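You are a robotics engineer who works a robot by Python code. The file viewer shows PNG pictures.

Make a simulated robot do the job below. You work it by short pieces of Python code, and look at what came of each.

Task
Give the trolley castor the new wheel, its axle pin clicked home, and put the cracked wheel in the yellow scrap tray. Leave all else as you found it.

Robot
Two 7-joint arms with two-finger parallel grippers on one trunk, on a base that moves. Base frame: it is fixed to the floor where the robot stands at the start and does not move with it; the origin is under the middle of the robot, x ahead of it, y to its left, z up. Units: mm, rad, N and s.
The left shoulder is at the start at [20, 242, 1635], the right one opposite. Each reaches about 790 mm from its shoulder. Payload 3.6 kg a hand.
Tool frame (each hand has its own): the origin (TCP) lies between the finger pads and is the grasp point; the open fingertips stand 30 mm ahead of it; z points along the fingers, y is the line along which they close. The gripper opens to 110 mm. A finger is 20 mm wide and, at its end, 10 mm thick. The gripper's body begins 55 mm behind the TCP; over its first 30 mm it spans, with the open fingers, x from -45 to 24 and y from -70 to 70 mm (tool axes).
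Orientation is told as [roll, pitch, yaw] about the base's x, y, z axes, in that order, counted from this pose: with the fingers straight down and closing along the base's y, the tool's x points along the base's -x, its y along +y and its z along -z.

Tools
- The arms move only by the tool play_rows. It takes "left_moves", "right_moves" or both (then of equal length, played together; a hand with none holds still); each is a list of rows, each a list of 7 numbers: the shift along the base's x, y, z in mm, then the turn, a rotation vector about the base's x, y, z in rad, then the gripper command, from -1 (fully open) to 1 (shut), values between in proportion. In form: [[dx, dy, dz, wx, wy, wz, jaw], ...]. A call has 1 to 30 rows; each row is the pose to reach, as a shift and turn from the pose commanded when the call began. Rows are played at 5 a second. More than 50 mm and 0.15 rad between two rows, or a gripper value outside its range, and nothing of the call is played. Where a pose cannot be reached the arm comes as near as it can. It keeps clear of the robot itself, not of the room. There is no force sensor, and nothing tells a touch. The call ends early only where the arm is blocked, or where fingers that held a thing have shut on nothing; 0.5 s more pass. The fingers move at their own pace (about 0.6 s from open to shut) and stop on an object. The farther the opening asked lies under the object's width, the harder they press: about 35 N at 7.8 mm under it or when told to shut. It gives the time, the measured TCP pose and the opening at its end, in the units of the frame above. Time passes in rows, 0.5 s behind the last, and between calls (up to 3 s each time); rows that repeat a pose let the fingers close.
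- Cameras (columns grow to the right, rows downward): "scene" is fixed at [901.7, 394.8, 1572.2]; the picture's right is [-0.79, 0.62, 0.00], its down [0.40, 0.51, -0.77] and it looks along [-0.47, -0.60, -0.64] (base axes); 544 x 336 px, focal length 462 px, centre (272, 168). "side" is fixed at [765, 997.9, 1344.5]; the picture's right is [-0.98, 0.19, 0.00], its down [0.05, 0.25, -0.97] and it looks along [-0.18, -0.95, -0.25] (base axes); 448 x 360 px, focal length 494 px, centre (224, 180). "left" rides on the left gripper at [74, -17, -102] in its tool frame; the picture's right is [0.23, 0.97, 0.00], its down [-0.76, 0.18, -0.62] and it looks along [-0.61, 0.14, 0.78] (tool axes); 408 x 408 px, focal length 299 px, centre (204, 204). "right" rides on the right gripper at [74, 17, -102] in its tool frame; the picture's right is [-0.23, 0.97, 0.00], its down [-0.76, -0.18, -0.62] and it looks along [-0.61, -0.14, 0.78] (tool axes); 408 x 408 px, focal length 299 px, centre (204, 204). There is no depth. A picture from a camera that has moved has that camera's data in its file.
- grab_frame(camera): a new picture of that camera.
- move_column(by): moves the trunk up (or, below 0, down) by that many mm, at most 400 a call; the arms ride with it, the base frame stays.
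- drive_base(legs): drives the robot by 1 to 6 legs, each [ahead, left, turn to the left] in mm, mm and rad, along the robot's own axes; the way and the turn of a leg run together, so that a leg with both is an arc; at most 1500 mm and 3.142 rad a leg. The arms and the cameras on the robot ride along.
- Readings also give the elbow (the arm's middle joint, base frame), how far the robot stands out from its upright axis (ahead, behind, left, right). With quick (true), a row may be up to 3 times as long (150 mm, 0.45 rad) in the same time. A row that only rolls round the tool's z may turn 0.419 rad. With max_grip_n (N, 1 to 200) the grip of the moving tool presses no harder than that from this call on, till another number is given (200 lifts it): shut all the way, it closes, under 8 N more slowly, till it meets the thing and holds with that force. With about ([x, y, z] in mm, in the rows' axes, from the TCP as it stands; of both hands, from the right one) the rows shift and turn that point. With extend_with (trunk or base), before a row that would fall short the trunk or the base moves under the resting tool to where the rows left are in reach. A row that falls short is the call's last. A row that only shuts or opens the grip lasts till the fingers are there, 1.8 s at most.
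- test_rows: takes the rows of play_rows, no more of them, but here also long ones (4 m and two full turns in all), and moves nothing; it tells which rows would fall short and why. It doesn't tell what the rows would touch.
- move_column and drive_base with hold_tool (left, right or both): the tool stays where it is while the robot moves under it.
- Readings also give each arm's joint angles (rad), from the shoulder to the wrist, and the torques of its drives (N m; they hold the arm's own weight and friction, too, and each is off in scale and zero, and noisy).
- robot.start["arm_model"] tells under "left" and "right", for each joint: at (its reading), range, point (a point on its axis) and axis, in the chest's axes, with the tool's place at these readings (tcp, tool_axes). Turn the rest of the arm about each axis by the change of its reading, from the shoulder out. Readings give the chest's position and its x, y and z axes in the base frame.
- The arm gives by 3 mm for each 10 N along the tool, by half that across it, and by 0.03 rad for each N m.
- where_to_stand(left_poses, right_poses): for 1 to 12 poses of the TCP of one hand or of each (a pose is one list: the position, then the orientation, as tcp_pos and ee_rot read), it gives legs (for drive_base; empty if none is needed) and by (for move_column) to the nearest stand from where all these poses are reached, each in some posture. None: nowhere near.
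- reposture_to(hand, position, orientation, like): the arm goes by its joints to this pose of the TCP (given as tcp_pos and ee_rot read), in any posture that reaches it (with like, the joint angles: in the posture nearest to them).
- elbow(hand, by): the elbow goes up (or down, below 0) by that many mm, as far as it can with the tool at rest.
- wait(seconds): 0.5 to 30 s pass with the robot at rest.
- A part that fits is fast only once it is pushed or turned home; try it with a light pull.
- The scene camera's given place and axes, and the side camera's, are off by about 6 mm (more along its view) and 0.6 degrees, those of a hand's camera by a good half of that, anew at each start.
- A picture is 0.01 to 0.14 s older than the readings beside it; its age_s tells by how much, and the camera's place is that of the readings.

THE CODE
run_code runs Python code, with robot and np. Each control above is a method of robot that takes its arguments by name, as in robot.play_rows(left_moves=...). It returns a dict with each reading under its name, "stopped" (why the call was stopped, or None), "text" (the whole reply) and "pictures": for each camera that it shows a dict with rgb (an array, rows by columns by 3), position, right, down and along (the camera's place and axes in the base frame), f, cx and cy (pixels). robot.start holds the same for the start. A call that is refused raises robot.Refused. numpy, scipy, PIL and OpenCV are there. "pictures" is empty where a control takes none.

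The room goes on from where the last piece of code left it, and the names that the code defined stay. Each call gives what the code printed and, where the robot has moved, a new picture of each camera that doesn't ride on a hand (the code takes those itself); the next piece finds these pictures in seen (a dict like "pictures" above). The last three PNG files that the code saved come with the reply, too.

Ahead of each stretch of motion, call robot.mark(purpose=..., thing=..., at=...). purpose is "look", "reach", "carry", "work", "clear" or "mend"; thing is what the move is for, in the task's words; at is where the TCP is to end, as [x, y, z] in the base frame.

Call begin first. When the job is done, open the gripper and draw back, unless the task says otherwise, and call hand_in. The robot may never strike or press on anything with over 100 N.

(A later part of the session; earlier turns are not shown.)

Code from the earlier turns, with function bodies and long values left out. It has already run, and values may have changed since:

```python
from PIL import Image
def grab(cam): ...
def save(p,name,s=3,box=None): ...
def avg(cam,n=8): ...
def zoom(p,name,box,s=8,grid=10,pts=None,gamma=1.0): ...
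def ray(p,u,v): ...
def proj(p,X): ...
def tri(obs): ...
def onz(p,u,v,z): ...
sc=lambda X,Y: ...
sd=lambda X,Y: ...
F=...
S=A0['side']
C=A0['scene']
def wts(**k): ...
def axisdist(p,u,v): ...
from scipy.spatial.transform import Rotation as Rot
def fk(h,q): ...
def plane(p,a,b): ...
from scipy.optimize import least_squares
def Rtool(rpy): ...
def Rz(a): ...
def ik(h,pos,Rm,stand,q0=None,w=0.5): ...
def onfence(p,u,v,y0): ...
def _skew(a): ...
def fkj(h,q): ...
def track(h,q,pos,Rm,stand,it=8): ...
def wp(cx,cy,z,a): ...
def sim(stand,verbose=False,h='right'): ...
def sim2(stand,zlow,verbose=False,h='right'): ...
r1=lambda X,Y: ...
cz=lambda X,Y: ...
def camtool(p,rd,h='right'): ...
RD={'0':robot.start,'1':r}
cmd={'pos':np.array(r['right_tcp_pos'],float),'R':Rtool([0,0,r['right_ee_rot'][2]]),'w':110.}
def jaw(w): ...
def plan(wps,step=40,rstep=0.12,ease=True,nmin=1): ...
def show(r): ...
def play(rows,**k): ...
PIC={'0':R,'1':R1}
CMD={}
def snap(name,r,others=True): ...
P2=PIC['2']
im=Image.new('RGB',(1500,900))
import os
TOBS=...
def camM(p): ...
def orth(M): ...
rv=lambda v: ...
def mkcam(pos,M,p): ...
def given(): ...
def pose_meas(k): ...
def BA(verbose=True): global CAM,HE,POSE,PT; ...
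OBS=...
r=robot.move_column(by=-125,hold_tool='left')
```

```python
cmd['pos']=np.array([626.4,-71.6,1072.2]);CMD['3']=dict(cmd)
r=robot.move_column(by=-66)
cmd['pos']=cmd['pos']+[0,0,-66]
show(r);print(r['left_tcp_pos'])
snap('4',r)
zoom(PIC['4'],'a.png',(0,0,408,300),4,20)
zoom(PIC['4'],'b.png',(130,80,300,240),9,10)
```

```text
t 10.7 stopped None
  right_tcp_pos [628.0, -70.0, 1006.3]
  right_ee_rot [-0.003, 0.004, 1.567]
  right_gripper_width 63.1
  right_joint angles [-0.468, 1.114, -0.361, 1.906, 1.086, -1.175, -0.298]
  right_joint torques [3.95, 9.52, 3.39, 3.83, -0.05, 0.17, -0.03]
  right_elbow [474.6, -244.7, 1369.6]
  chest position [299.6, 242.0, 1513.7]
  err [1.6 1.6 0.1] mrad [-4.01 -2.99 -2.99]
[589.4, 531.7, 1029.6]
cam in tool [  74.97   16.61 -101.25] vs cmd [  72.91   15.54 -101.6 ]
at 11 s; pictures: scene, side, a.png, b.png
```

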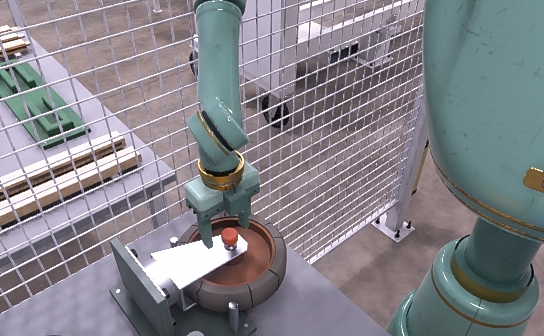

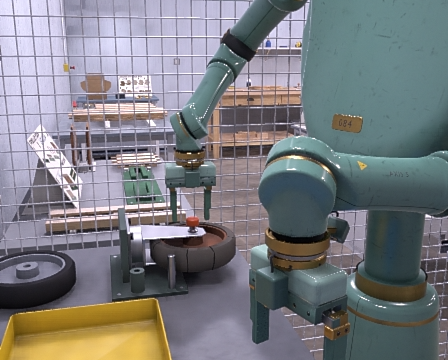

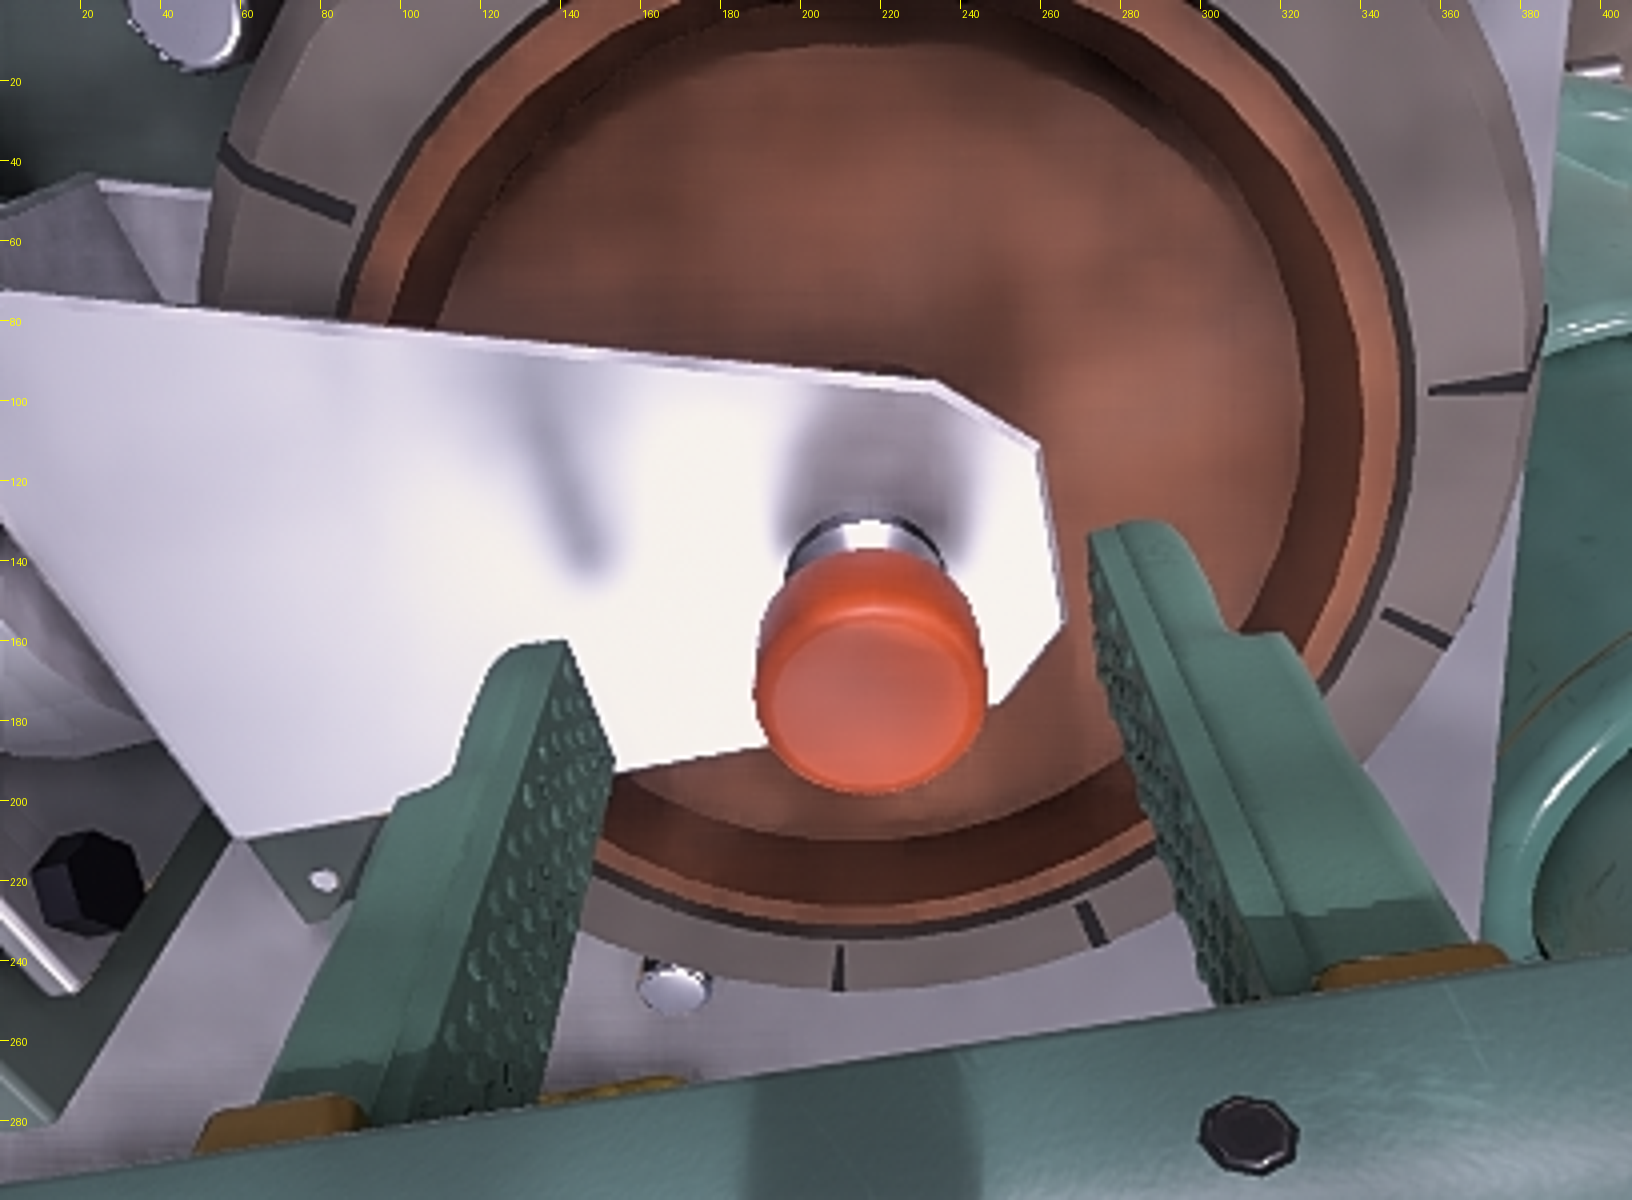

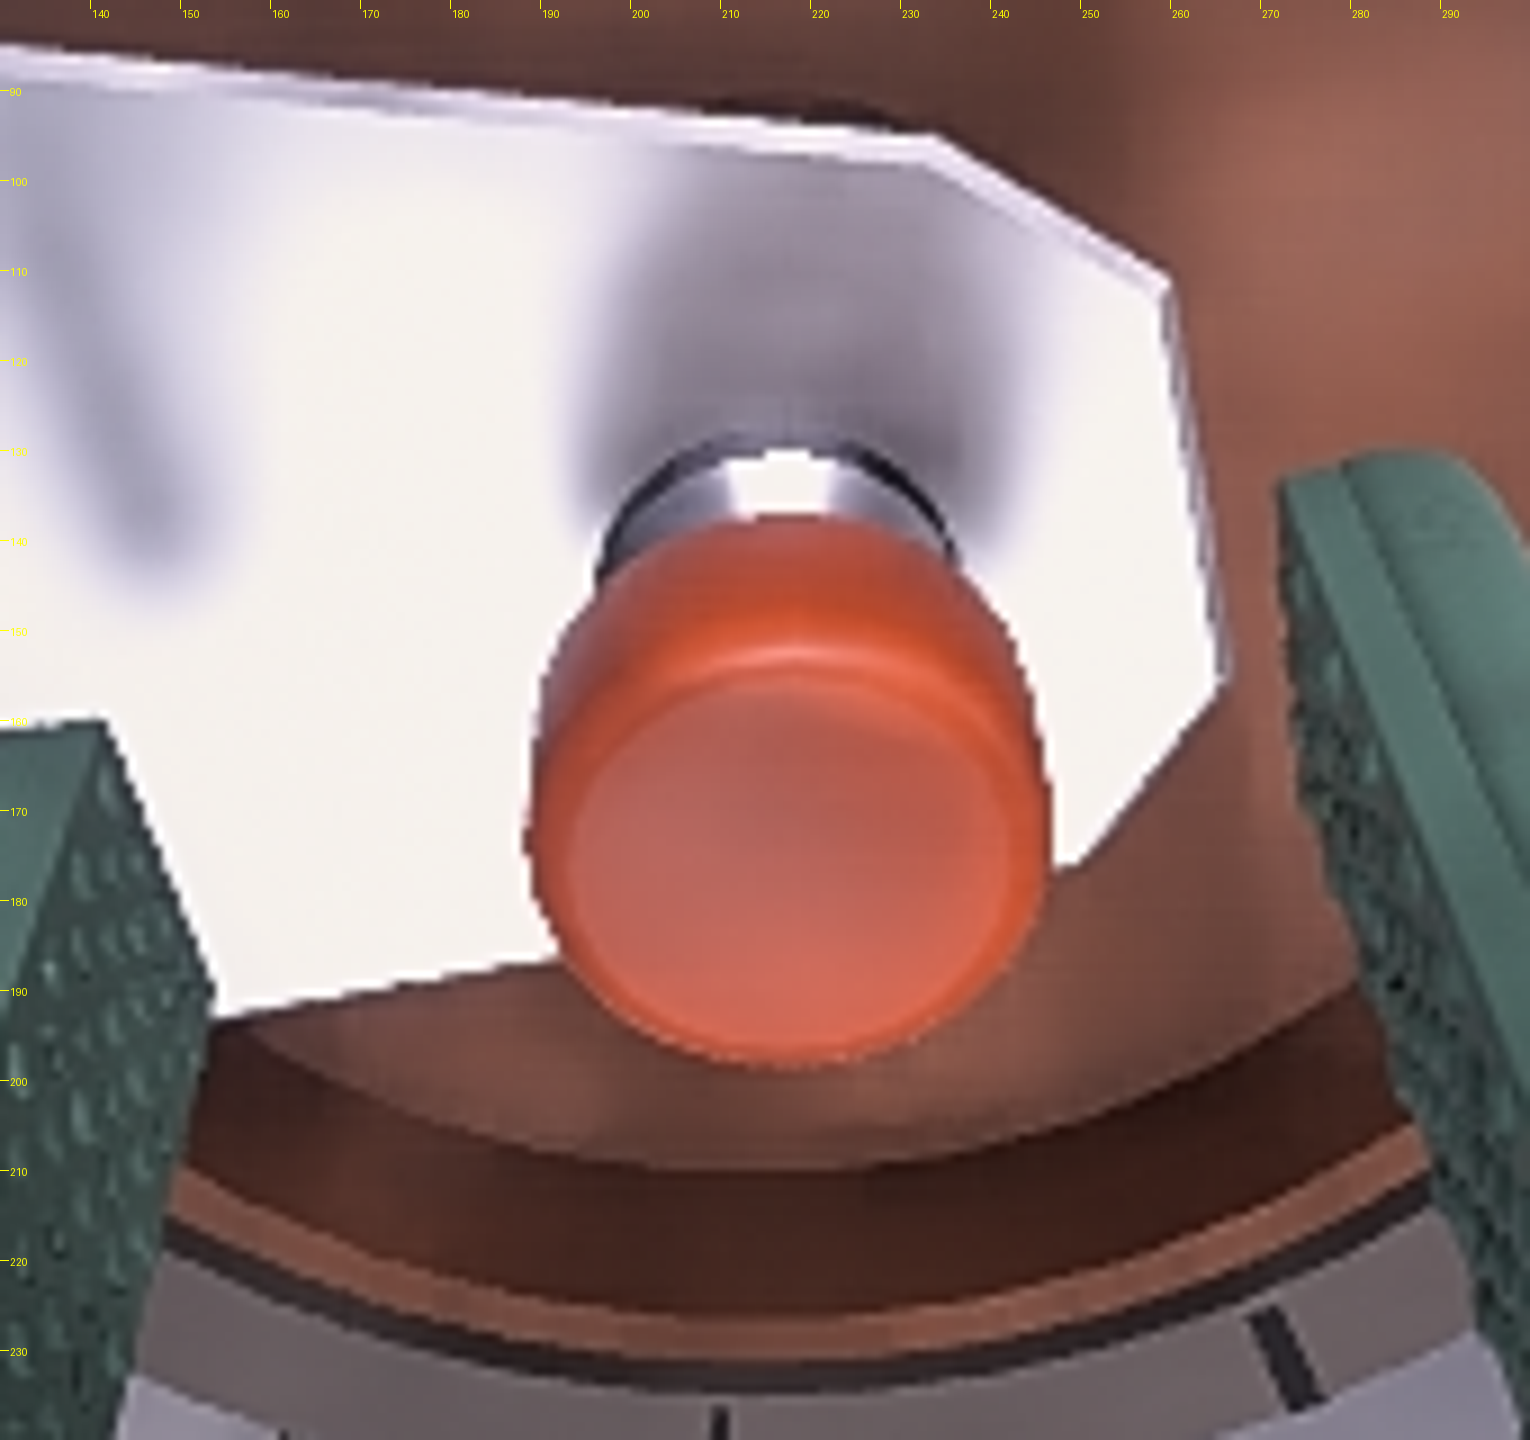

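```python
z9=lambda X,Y:(130+X/9,80+Y/9)
OBS+=[('3','knobtop',*z9(756,385),.5),('4','knobtop',*z9(788,872),.6),
('3','post_near',*z9(403,1072),.7),('4','post_near',674/4,989/4,.7),
('3','fork_near_back',356/4,644/4,.5),('4','fork_near_back',236/4,839/4,.5),('3','fork_far_back',84/4,179/4,.7),
('3','fork_tip_near',*z9(1096,303),.5),('4','fork_tip_near',*z9(1221,686),.5),('3','tipR',980/4,312/4,.6),('4','tipR',*z9(1158,297),.5),
('4','tipRR',*z9(925,164),.5),('3','tipRR',905/4,262/4,.6),('2','tipRR',222.3,50.3,.6),
('4','tipLL',*z9(1079,863),.5),('3','tipLL',*z9(987,458),.5),('2','tipLL',233.5,107.7,.5),
('3','screw_nb',390/4,742.5/4,.4),('4','screw_nb',323.5/4,880.5/4,.4),
('3','plate_top_near_back',159/4,877/4,.6),
('3','crackA',*z9(709,966),.5),('4','crackA',*z9(721,1406),.5),('3','crackB',*z9(1146,873),.5),('4','crackB',*z9(1262,1311),.5),
('3','crackC',1257/4,451/4,.5),('4','crackC',1383/4,611/4,.5),('3','crackD',1280/4,268/4,.5),('4','crackD',1428/4,391/4,.5),
('3','crackE',471/4,131/4,.6),('4','crackE',353/4,216/4,.6),('3','trayA',696/4,1028/4,1),('3','trayB',58/4,1146/4,1)]
BA()
def circ(view,pts,z):
    X=np.array([onz(CAM[view],u,v,z) for u,v in pts])[:,:2]
    s=least_squares(lambda p:np.linalg.norm(X-p[:2],axis=1)-p[2],np.r_[X.mean(0),50]);return s.x,np.abs(s.fun).max().round(2)
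q4=lambda L_:[(a/4,b/4) for a,b in L_]
print('rim inner top',circ('4',q4([(1363,420),(1330,230),(1230,105),(1065,3),(680,5),(500,130),(390,318),(850,906),(650,864),(1100,830),(1300,620)]),941))
for z in (921,923,925,927): print(z,'floor',circ('4',q4([(1304,400),(1250,210),(1100,85),(880,44),(620,105),(435,325),(850,839),(650,795),(1100,762),(1250,600)]),z))
print('tyre top outer',circ('4',q4([(1525,385),(1450,640),(840,991),(1100,946),(590,942),(243,175),(218,300),(345,5)]),941))
print('tyre sil',circ('4',q4([(1544,320),(1510,170),(1415,3),(290,3),(228,130),(199,295)]),925))
```

```text
rms 1.4562766249159234
cams [ 0.63  0.29  0.03  1.52  8.83 -6.16 -5.23  2.44  1.09 -7.71 -1.72 -2.28] 
hand [  1.93  -1.16  -0.42   2.61   5.   -12.64   0.15   0.65] sd [0.63 0.54 0.67 2.89 3.36 2.68 0.15 0.23] [  75.93   14.74 -100.79]
0 [ 403.91 -249.62 1129.33] [-0.32  0.68  0.02  0.41  0.25  1.59]
1 [ 765.12  162.77 1129.32] [-1.3  -0.81  0.21 -1.73  1.85  0.38]
2 [ 626.33  -71.95 1127.54] [ 0.47 -0.16 -0.11  0.08  0.22  0.26]
3 [ 627.4   -70.96 1073.26] [ 0.03 -0.25  0.07  0.31 -0.33  0.21]
4 [ 627.72  -70.52 1006.73] [ 0.07 -0.05 -0.02 -0.3  -0.48 -0.94]
base_far_back [ 817.98 -181.66  859.54] [1.17 3.01 2.57]
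base_nb [808.23  51.28 858.29] [0.99 1.07 1.48]
base_near_front [651.02  44.69 858.98] [1.03 1.73 1.76]
crackA [644.61  12.64 941.85] [0.55 0.79 1.01]
crackB [598.47  11.   942.07] [0.55 0.75 0.92]
crackC [547.41 -39.77 941.74] [0.66 0.72 1.19]
crackD [543.86 -73.96 942.31] [0.72 0.7  1.5 ]
crackE [ 678.17 -126.3   942.11] [0.59 0.56 1.34]
fork_far_back [ 742.19 -134.52  951.01] [0.96 0.65 1.66]
fork_near_back [738.91 -41.63 949.81] [0.63 0.64 0.92]
fork_tip_near [596.84 -53.44 950.67] [0.46 0.61 0.98]
holder [755.41  23.95 904.62] [0.79 0.97 1.28]
knobtop [624.47 -65.7  982.38] [0.4  0.54 0.86]
newhub [986.56 -46.63 905.32] [1.51 1.65 1.87]
plate_top_near_back [785.92 -14.3  983.77] [0.78 0.75 0.94]
post_far [ 691.5  -144.39  944.58] [2.19 4.99 4.15]
post_near [682.55  25.42 933.87] [0.63 0.79 0.94]
screw_far_back [ 806.16 -170.3   859.85] [1.14 2.89 2.49]
screw_nb [794.46  35.87 860.75] [0.85 0.95 1.23]
screw_near_front [663.36  30.1  860.62] [1.01 1.75 1.77]
tablecorner [ 495.55 -277.3   850.64] [1.72 1.82 3.  ]
tipLL [607.9  -41.07 949.97] [0.47 1.28 2.28]
tipR [599.77 -88.21 970.64] [0.44 1.08 2.47]
tipRR [610.21 -92.71 954.73] [0.44 1.14 3.54]
trayA [722.24 145.57 899.43] [1.15 1.44 1.69]
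trayB [975.5  157.49 899.17] [1.85 1.69 1.98]
big ('0', 'tipR', 363.42857142857144, 226.0, 0.7) [20.01 -2.61]
big ('2', 'tipR', 237.9, 61.5, 0.7) [-2.09 -5.47]
big ('3', 'tipR', 245.0, 78.0, 0.6) [-1.1  -4.23]
big ('4', 'tipR', 258.66666666666663, 113.0, 0.5) [0.69 2.18]
big ('side', '2', (-1, 1, 63.1), 204.27272727272728, 169.0, 0.4) [ 2.13 -0.93]
rim inner top (array([624.58, -67.35,  71.93]), np.float64(1.87))
921 floor (array([624.84, -62.91,  69.54]), np.float64(2.94))
923 floor (array([624.7 , -63.8 ,  68.79]), np.float64(2.91))
925 floor (array([624.57, -64.69,  68.05]), np.float64(2.88))
927 floor (array([624.43, -65.58,  67.3 ]), np.float64(2.85))
tyre top outer (array([624.75, -64.88,  94.22]), np.float64(0.8))
tyre sil (array([627.84, -54.35, 107.46]), np.float64(1.36))
at 11 s; pictures: none, as the robot has not moved
```

```python
OBS=[o for o in OBS if not(o[1]=='tipR' and o[0]=='0')]
BA(False);print({k:PT[k] for k in ['knobtop','holder','tipR','post_near','newhub']},HE[0])
cmd['pos']=POSE['4'][0].copy();cmd['R']=POSE['4'][1].copy()
PIN=PT['knobtop'].copy();RP=Rtool([0,0,1.57])
robot.mark(purpose="reach",thing="axle pin",at=[float(PIN[0]),float(PIN[1]),987])
rows=plan([((PIN[0],PIN[1],987),RP,38)],step=14)
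rows+=[rows[-1][:6]+[1.0]]*2
r=play(rows)
snap('5',r)
zoom(PIC['5'],'a.png',(0,0,408,300),4,20)
```

```text
{'knobtop': array([624.56, -65.01, 982.14]), 'holder': array([756.16,  24.34, 904.96]), 'tipR': array([598.22, -79.07, 949.24]), 'post_near': array([683.29,  25.93, 934.06]), 'newhub': array([987.3 , -48.24, 906.02])} [ 75.83  15.73 -99.71]
t 12.2 stopped None
  right_tcp_pos [626.3, -65.1, 988.4]
  right_ee_rot [0.004, -0.003, 1.569]
  right_gripper_width 28.4
  right_joint angles [-0.426, 1.047, -0.396, 1.845, 1.061, -1.173, -0.335]
  right_joint torques [1.01, 8.91, 2.0, 4.22, 0.3, -0.09, 0.0]
  right_elbow [466.0, -236.2, 1353.0]
  chest position [299.9, 241.9, 1513.7]
  err [ 1.74 -0.09  1.4 ] mrad [ 3.01  4.   -0.99]
cam in tool [ 74.73  19.16 -99.65] vs cmd [  75.11   17.1  -100.9 ]
at 12 s; pictures: scene, side, a.png
```

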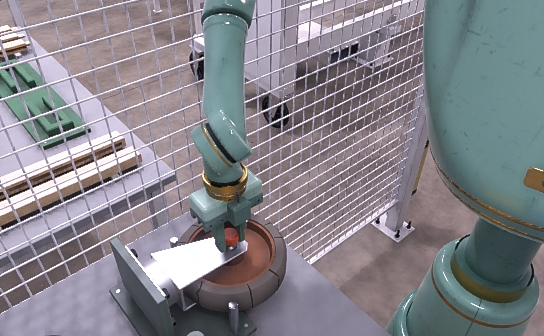

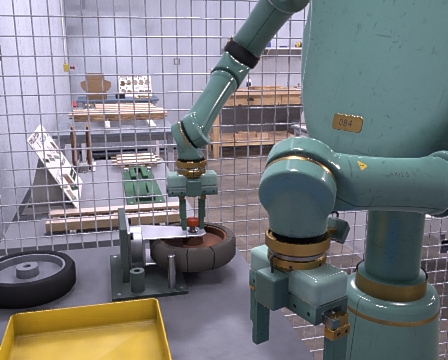

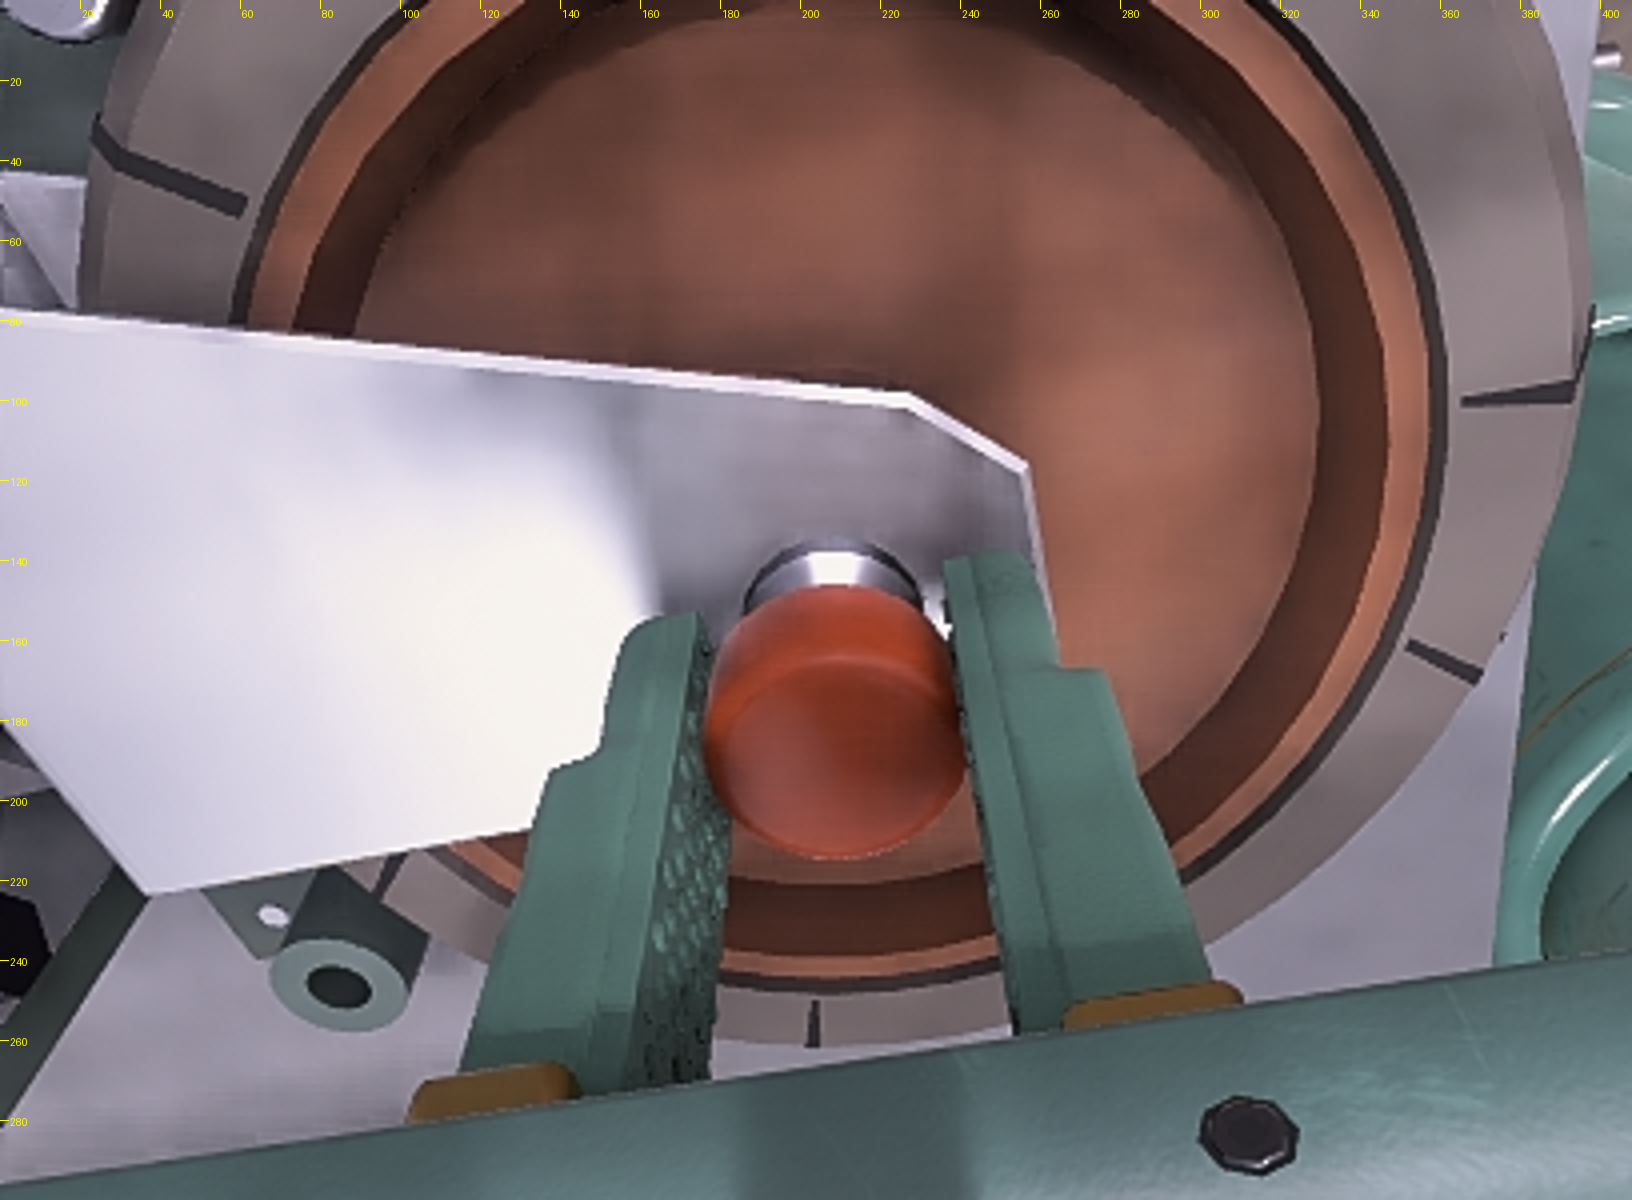

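```python
robot.mark(purpose="work",thing="axle pin",at=[float(PIN[0]),float(PIN[1]),1085])
rows=[[0,0,z,0,0,0,1] for z in (4,10,18,30,48,68,87,98)]
r=play(rows)
snap('6',r)
zoom(PIC['6'],'a.png',(0,0,408,300),4,20)
zoom(PIC['6sd'],'b.png',(110,150,250,300),8,10)
zoom(PIC['6sc'],'c.png',(160,150,300,300),8,10)
```

```text
t 14.3 stopped None
  right_tcp_pos [624.2, -64.0, 1084.5]
  right_ee_rot [0.006, -0.001, 1.567]
  right_gripper_width 28.4
  right_joint angles [-0.695, 1.438, -0.187, 2.164, 1.189, -1.108, -0.094]
  right_joint torques [5.31, 9.07, 3.61, 3.88, -0.19, -0.03, 0.05]
  right_elbow [517.9, -261.1, 1457.0]
  chest position [298.6, 242.3, 1512.2]
  err [-0.36  1.01 -0.5 ] mrad [ 1.01  6.   -3.  ]
cam in tool [  75.06   17.22 -100.07] vs cmd [ 74.11  17.2  -99.6 ]
at 14 s; pictures: scene, side, a.png, b.png, c.png
```

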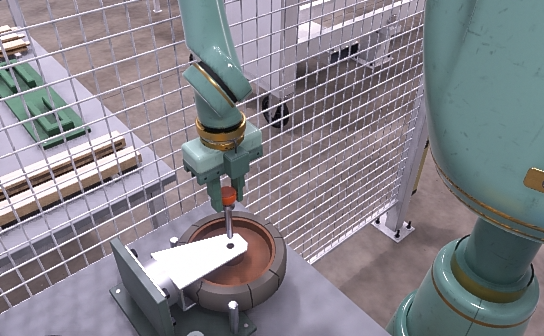

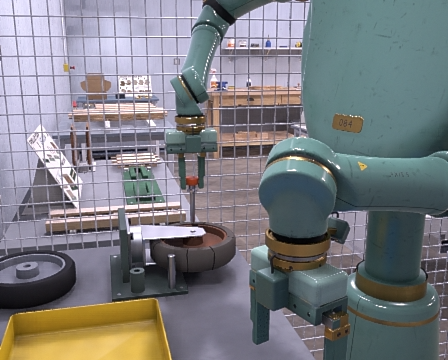

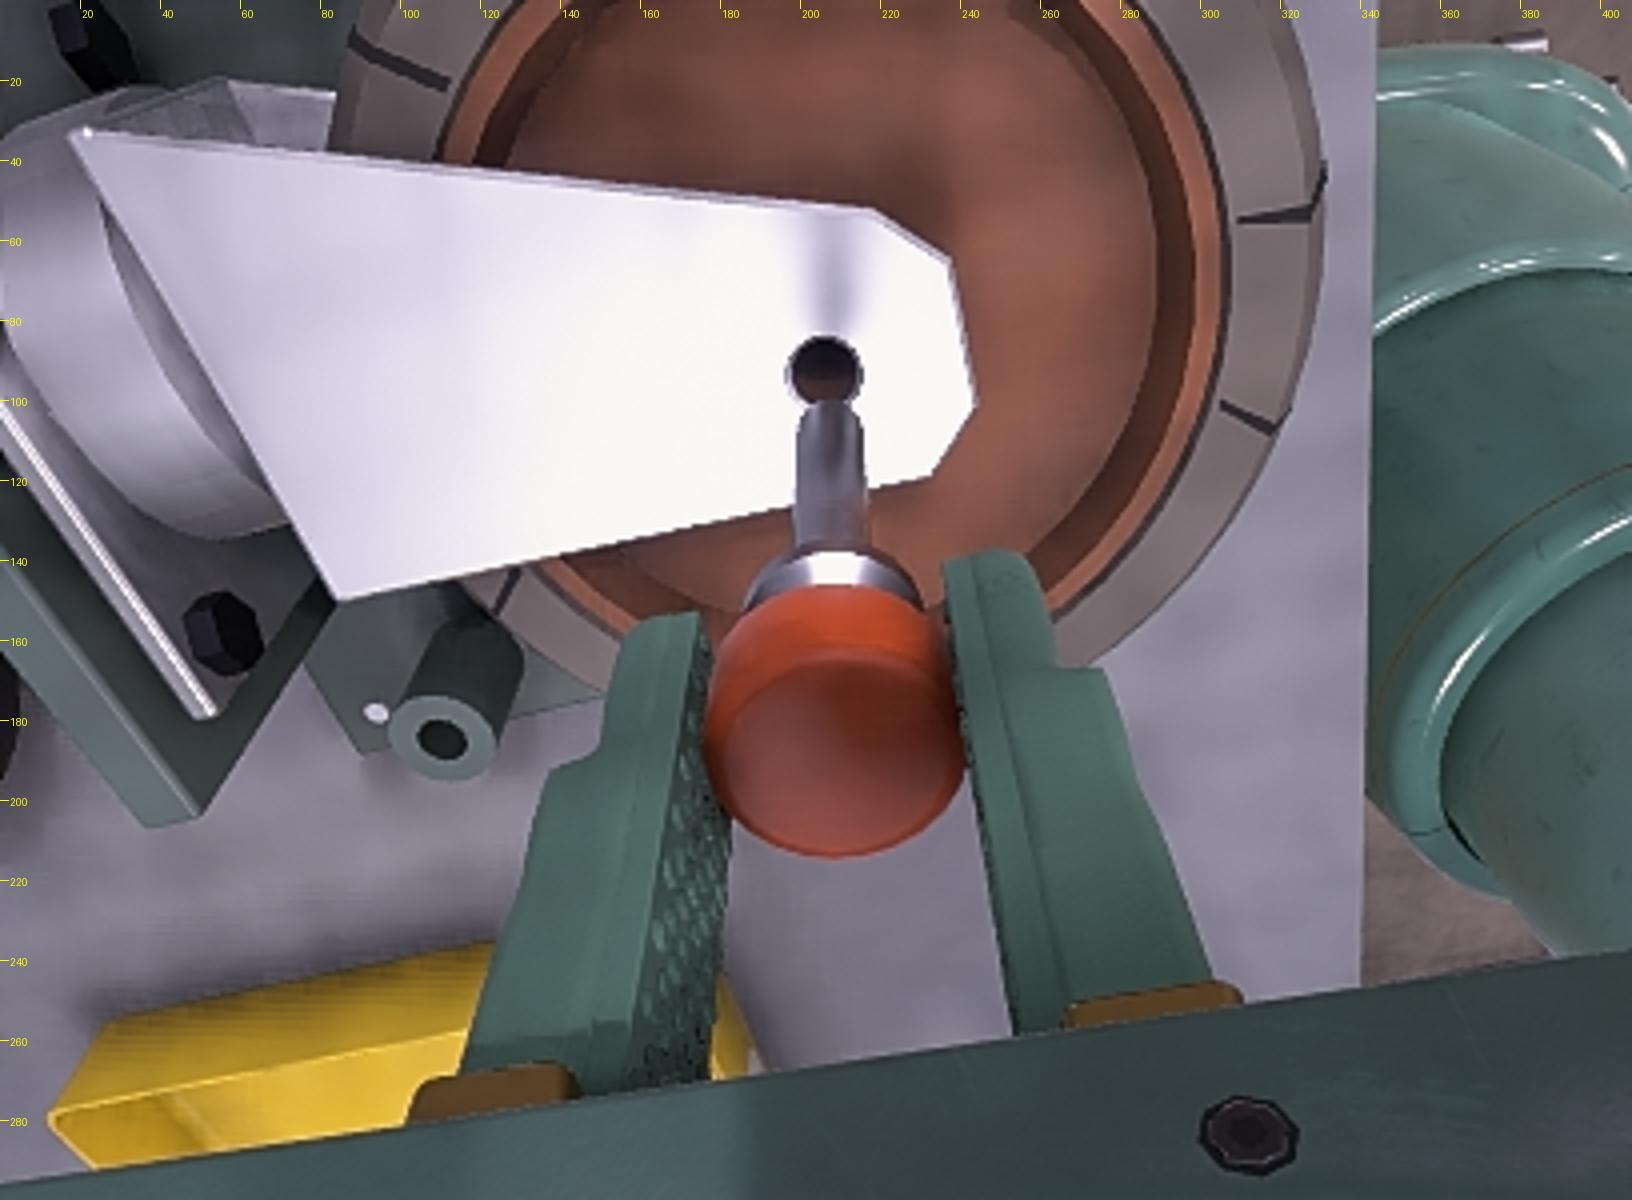

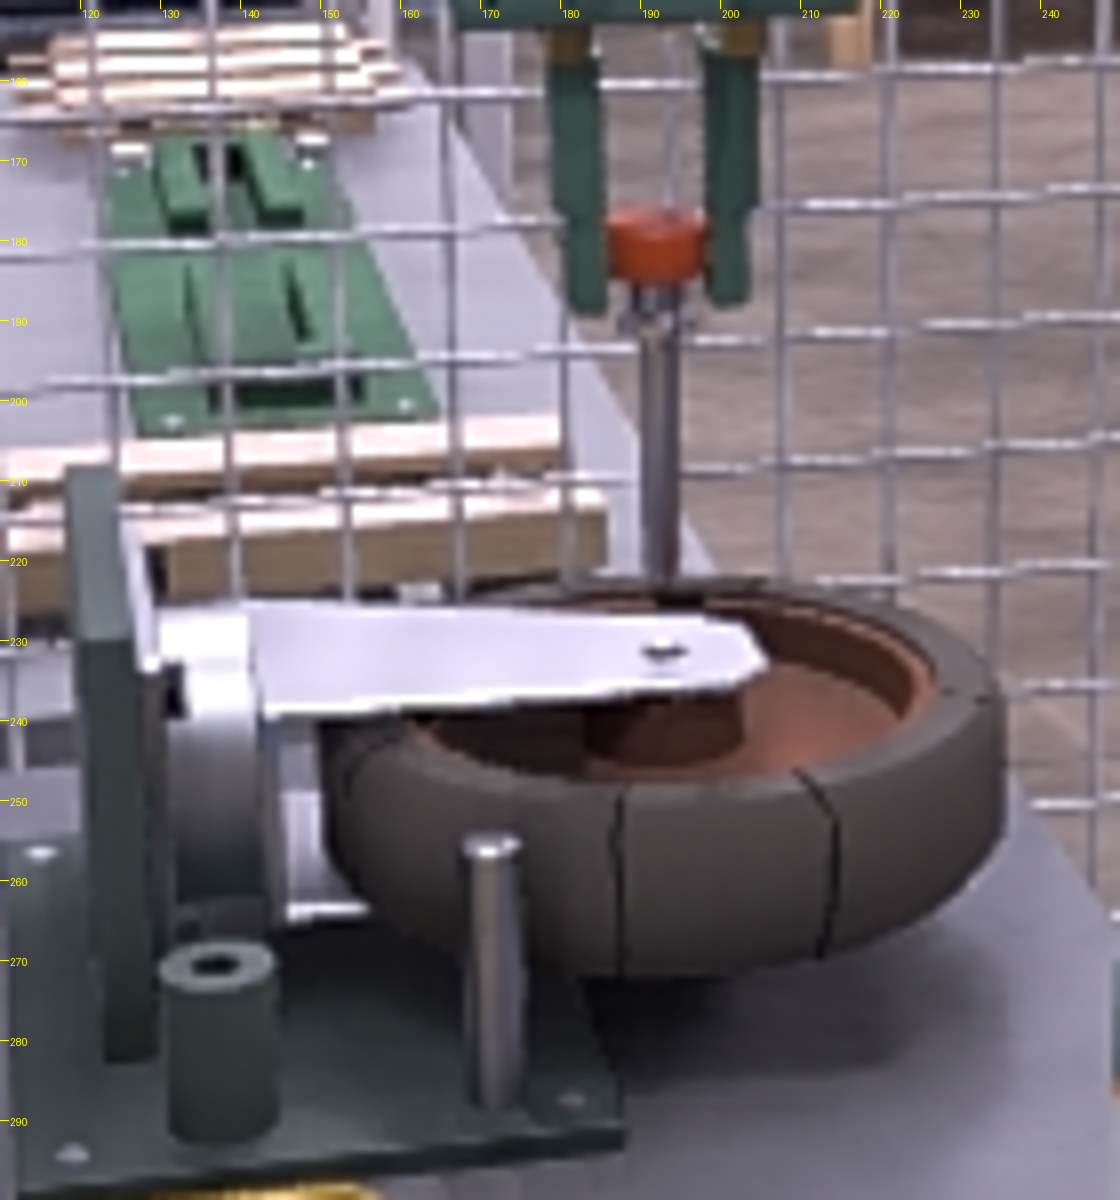

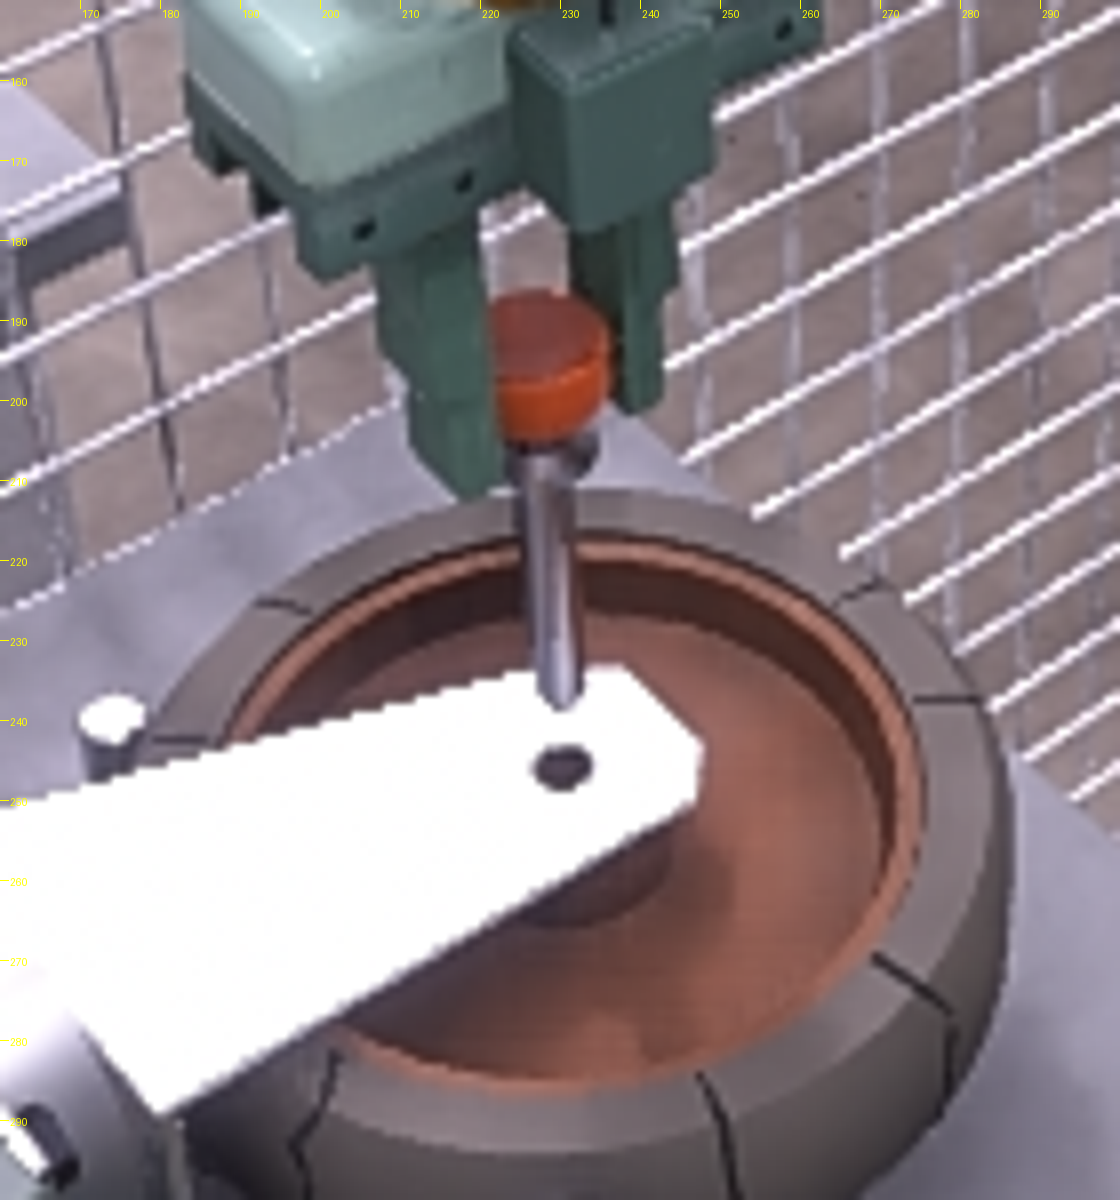

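```python
from scipy import ndimage as ndi
import cv2
def gray(p): return np.asarray(p['rgb']).astype(float).mean(2)
def samp(img,uv): return ndi.map_coordinates(img,[uv[...,1]-.5,uv[...,0]-.5],order=3,mode='nearest')
def edge_circle(cam,c,rad,sign,angs=None,w=2.0,n=None,img=None):
    """edge pixels along radial lines round a horizontal circle; sign=+1: brighter outside"""
    angs=np.radians(np.arange(0,360,10) if angs is None else angs);g=gray(cam) if img is None else img
    rr=np.arange(rad-w,rad+w,.05);d=np.c_[np.cos(angs),np.sin(angs),0*angs]
    if n is not None: d=d@n.T
    uv=proj(cam,np.array(c)+d[:,None,:]*rr[None,:,None]);I=samp(g,uv);G=np.gradient(I,axis=1)*sign
    G=ndi.gaussian_filter1d(G,4,axis=1);j=G.argmax(1)
    return uv[np.arange(len(angs)),j]
OBS+=[('5','holder',339/4,986/4,.5),('6','holder',442/4,739/4,.5),('5','screw_nb',272.5/4,915.5/4,.4),('6','screw_nb',376.5/4,713/4,.4),
('5','fork_near_back',146/4,895/4,.5),('6','fork_near_back',338/4,601/4,.5),('6','fork_far_back',69/4,134/4,.7),
('6','fork_tip_near',974/4,407/4,.5),('6','tipLL',931/4,476/4,.5),('6','tipR',948/4,265/4,.6),('5','tipR',1024/4,475/4,.5),('5','tipRR',908/4,409/4,.5),
('5','crackA',815/4,1000/4,.5),('5','crackC',1408/4,644/4,.5),('5','crackD',1461/4,402/4,.5),('5','crackE',245/4,208/4,.6),
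('6','crackC',1220/4,404/4,.5),('6','crackD',1238/4,219/4,.5),('6','crackE',449/4,85/4,.6),('6','plate_top_near_back',147/4,828/4,.6),
('6','hole',825/4,373.5/4,.4),('scene','hole',160+563/8,150+767/8,.3),('side','hole',110+664/8,150+652/8,.4)]
TOBS+=[('5','5',(1,-1,28.4),697/4,612/4,.6),('5','5',(1,1,28.4),944/4,562/4,.6)]
BA()
for v in ['1','5','6']:
    e=edge_circle(CAM[v],PT['holder'],7,1);print(v,'holder bore',circ(v,e,PT['holder'][2]))
e=edge_circle(CAM['6'],PT['hole'],7,1,angs=np.arange(150,390,10));print('hole',circ('6',e,PT['hole'][2]))
zoom(PIC['6'],'a.png',(175,70,245,150),14,10)
zoom(PIC['6sc'],'b.png',(205,200,255,255),20,5)
```

```text
rms 0.4765218234378785
cams [ 0.55  0.79  1.13  0.52  5.44 -9.26 -3.61  1.67  1.49 -7.79 -5.77 -4.88] 
hand [ 1.76 -0.79 -0.06  6.21  1.93 -5.84  0.07  0.71] sd [0.55 0.48 0.59 2.7  2.89 2.39 0.14 0.19] [  76.02   15.76 -100.28]
0 [ 404.41 -250.66 1129.4 ] [ 0.04 -0.05  0.02 -0.1  -0.09 -0.02]
1 [ 765.74  162.92 1129.51] [-0.92 -0.41  0.33 -1.2   0.7   0.4 ]
2 [ 626.18  -71.77 1127.61] [-0.01 -0.12 -0.11 -0.08  0.63  0.46]
3 [ 627.4   -70.65 1073.41] [-0.3  -0.08  0.14  0.16 -0.06  0.33]
4 [ 627.99  -70.25 1006.95] [ 0.02  0.09  0.13  0.18 -0.37 -0.33]
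5 [624.98 -64.83 987.91] [-0.09  0.52 -0.21  0.08  0.28 -0.19]
6 [ 624.38  -64.68 1084.38] [ 0.55 -0.27 -0.04 -0.4  -0.44 -0.42]
base_far_back [ 818.47 -181.95  860.53] [1.11 2.91 2.49]
base_nb [809.42  50.99 859.35] [0.91 0.98 1.39]
base_near_front [652.25  45.23 859.55] [0.97 1.67 1.69]
crackA [645.46  13.17 942.27] [0.46 0.74 0.89]
crackB [599.36  11.76 942.36] [0.48 0.69 0.86]
crackC [548.03 -38.68 941.75] [0.54 0.64 1.04]
crackD [544.22 -72.82 941.88] [0.6  0.61 1.26]
crackE [ 678.07 -126.01  942.48] [0.53 0.46 1.2 ]
fork_far_back [ 742.03 -134.53  951.26] [0.92 0.55 1.6 ]
fork_near_back [739.46 -41.75 950.41] [0.56 0.56 0.83]
fork_tip_near [597.34 -52.68 950.84] [0.38 0.54 0.93]
holder [756.16  24.26 905.54] [0.67 0.77 0.95]
hole [624.65 -65.41 950.17] [0.42 0.5  0.84]
knobtop [624.72 -65.19 982.52] [0.34 0.5  0.81]
newhub [987.32 -48.41 906.53] [1.43 1.56 1.77]
plate_top_near_back [786.46 -14.71 984.32] [0.71 0.68 0.87]
post_far [ 691.74 -144.26  945.07] [2.16 4.95 4.12]
post_near [683.49  25.76 934.41] [0.56 0.74 0.87]
screw_far_back [ 806.69 -170.53  860.81] [1.08 2.8  2.42]
screw_nb [795.58  35.71 861.83] [0.76 0.85 1.11]
screw_near_front [664.54  30.58 861.22] [0.95 1.69 1.7 ]
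tablecorner [ 496.32 -279.32  850.03] [1.45 1.61 2.74]
tipLL [608.34 -39.95 949.37] [0.39 1.12 2.07]
tipR [598.35 -79.6  950.59] [0.39 0.91 2.22]
tipRR [610.37 -91.68 953.76] [0.35 1.   2.86]
trayA [723.96 145.77 900.37] [1.08 1.37 1.62]
trayB [977.13 155.97 900.89] [1.73 1.59 1.84]
big ('side', '2', (-1, 1, 63.1), 204.27272727272728, 169.0, 0.4) [ 2.34 -1.13]
1 holder bore (array([756.37,  24.26,   6.94]), np.float64(0.22))
5 holder bore (array([756.21,  24.87,   6.93]), np.float64(0.32))
6 holder bore (array([756.15,  24.74,   6.96]), np.float64(0.46))
hole (array([624.32, -65.41,   7.  ]), np.float64(0.66))
at 14 s; pictures: a.png, b.png
```

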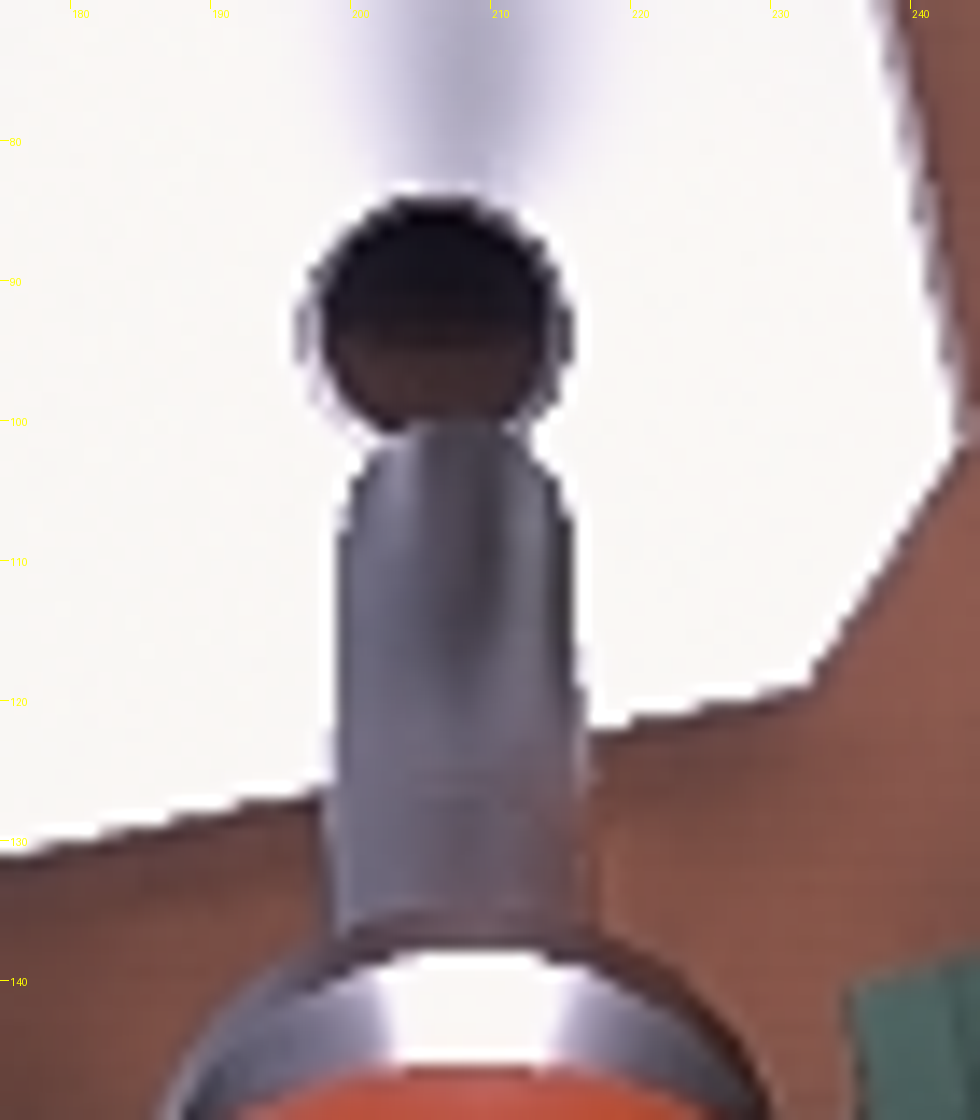

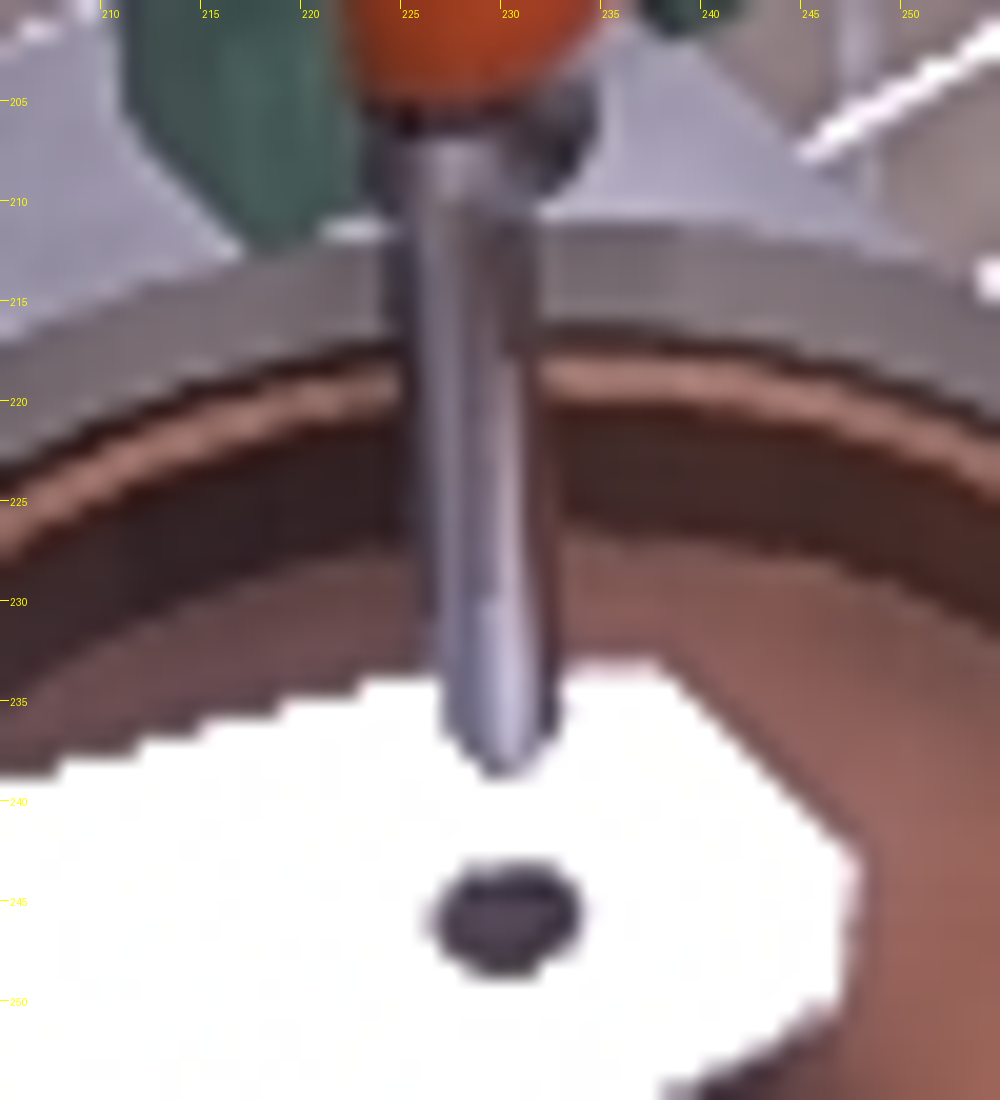

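```python
tipc,e=tri([(CAM['6'],207.4,108.3),(CAM['scene'],230.0,235.6)]);print(tipc,e)
TIP=POSE['6'][1].T@(tipc-POSE['6'][0]);print('sphere centre in tool',TIP,'knob in tool',POSE['5'][1].T@(PT['knobtop']-POSE['5'][0]))
HOLD=np.array([756.2,24.6,905.5])
def cam_now(k):
    t,Rm=pose_meas(k);POSE[k]=(t,Rm);CAM[k]=mkcam(t+Rm@HE[0],Rm@HE[1],PIC[k]);return CAM[k]
tgt=HOLD+[0,0,6+8]-RP@TIP;print(tgt)
robot.mark(purpose="carry",thing="axle pin",at=[float(tgt[0]),float(tgt[1]),float(tgt[2]-52)])
rows=plan([((690,-18,1086),RP,0),((tgt[0]-10,tgt[1]-7,tgt[2]+27),RP,0),(tgt,RP,0)],step=34)
print(robot.test_rows(right_moves=rows)['text'])
r=play(rows)
snap('7',r);cam_now('7')
print('tip',POSE['7'][0]+POSE['7'][1]@TIP)
zoom(PIC['7'],'a.png',(150,50,270,170),10,10,pts=[proj(CAM['7'],HOLD)],gamma=.7)
zoom(PIC['7sc'],'b.png',(150,256,240,336),12,10)
zoom(PIC['7sd'],'c.png',(100,200,180,300),10,10,gamma=.7)
```

```text
[624.49 -64.13 978.02] [0.3, 0.3]
sphere centre in tool [ -0.51  -0.74 106.35] knob in tool [0.38 0.24 5.39]
[ 755.46   24.09 1025.85]
every row is in reach
t 16.1 stopped None
  right_tcp_pos [756.9, 23.6, 1024.8]
  right_ee_rot [0.002, -0.003, 1.569]
  right_gripper_width 28.4
  right_joint angles [0.145, 0.831, -0.524, 1.616, 1.29, -1.618, -0.307]
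  right_joint torques [10.85, 9.48, 4.98, 5.12, -0.19, 0.18, 0.06]
  right_elbow [546.1, -154.5, 1296.9]
  chest position [298.9, 242.5, 1512.3]
  err [ 1.44 -0.49 -1.05] mrad [ 3.  2. -1.]
cam in tool [  73.03   17.17 -100.49] vs cmd [ 73.81  15.6  -99.25]
tip [757.15  24.93 918.56]
at 16 s; pictures: scene, side, a.png, b.png, c.png
```

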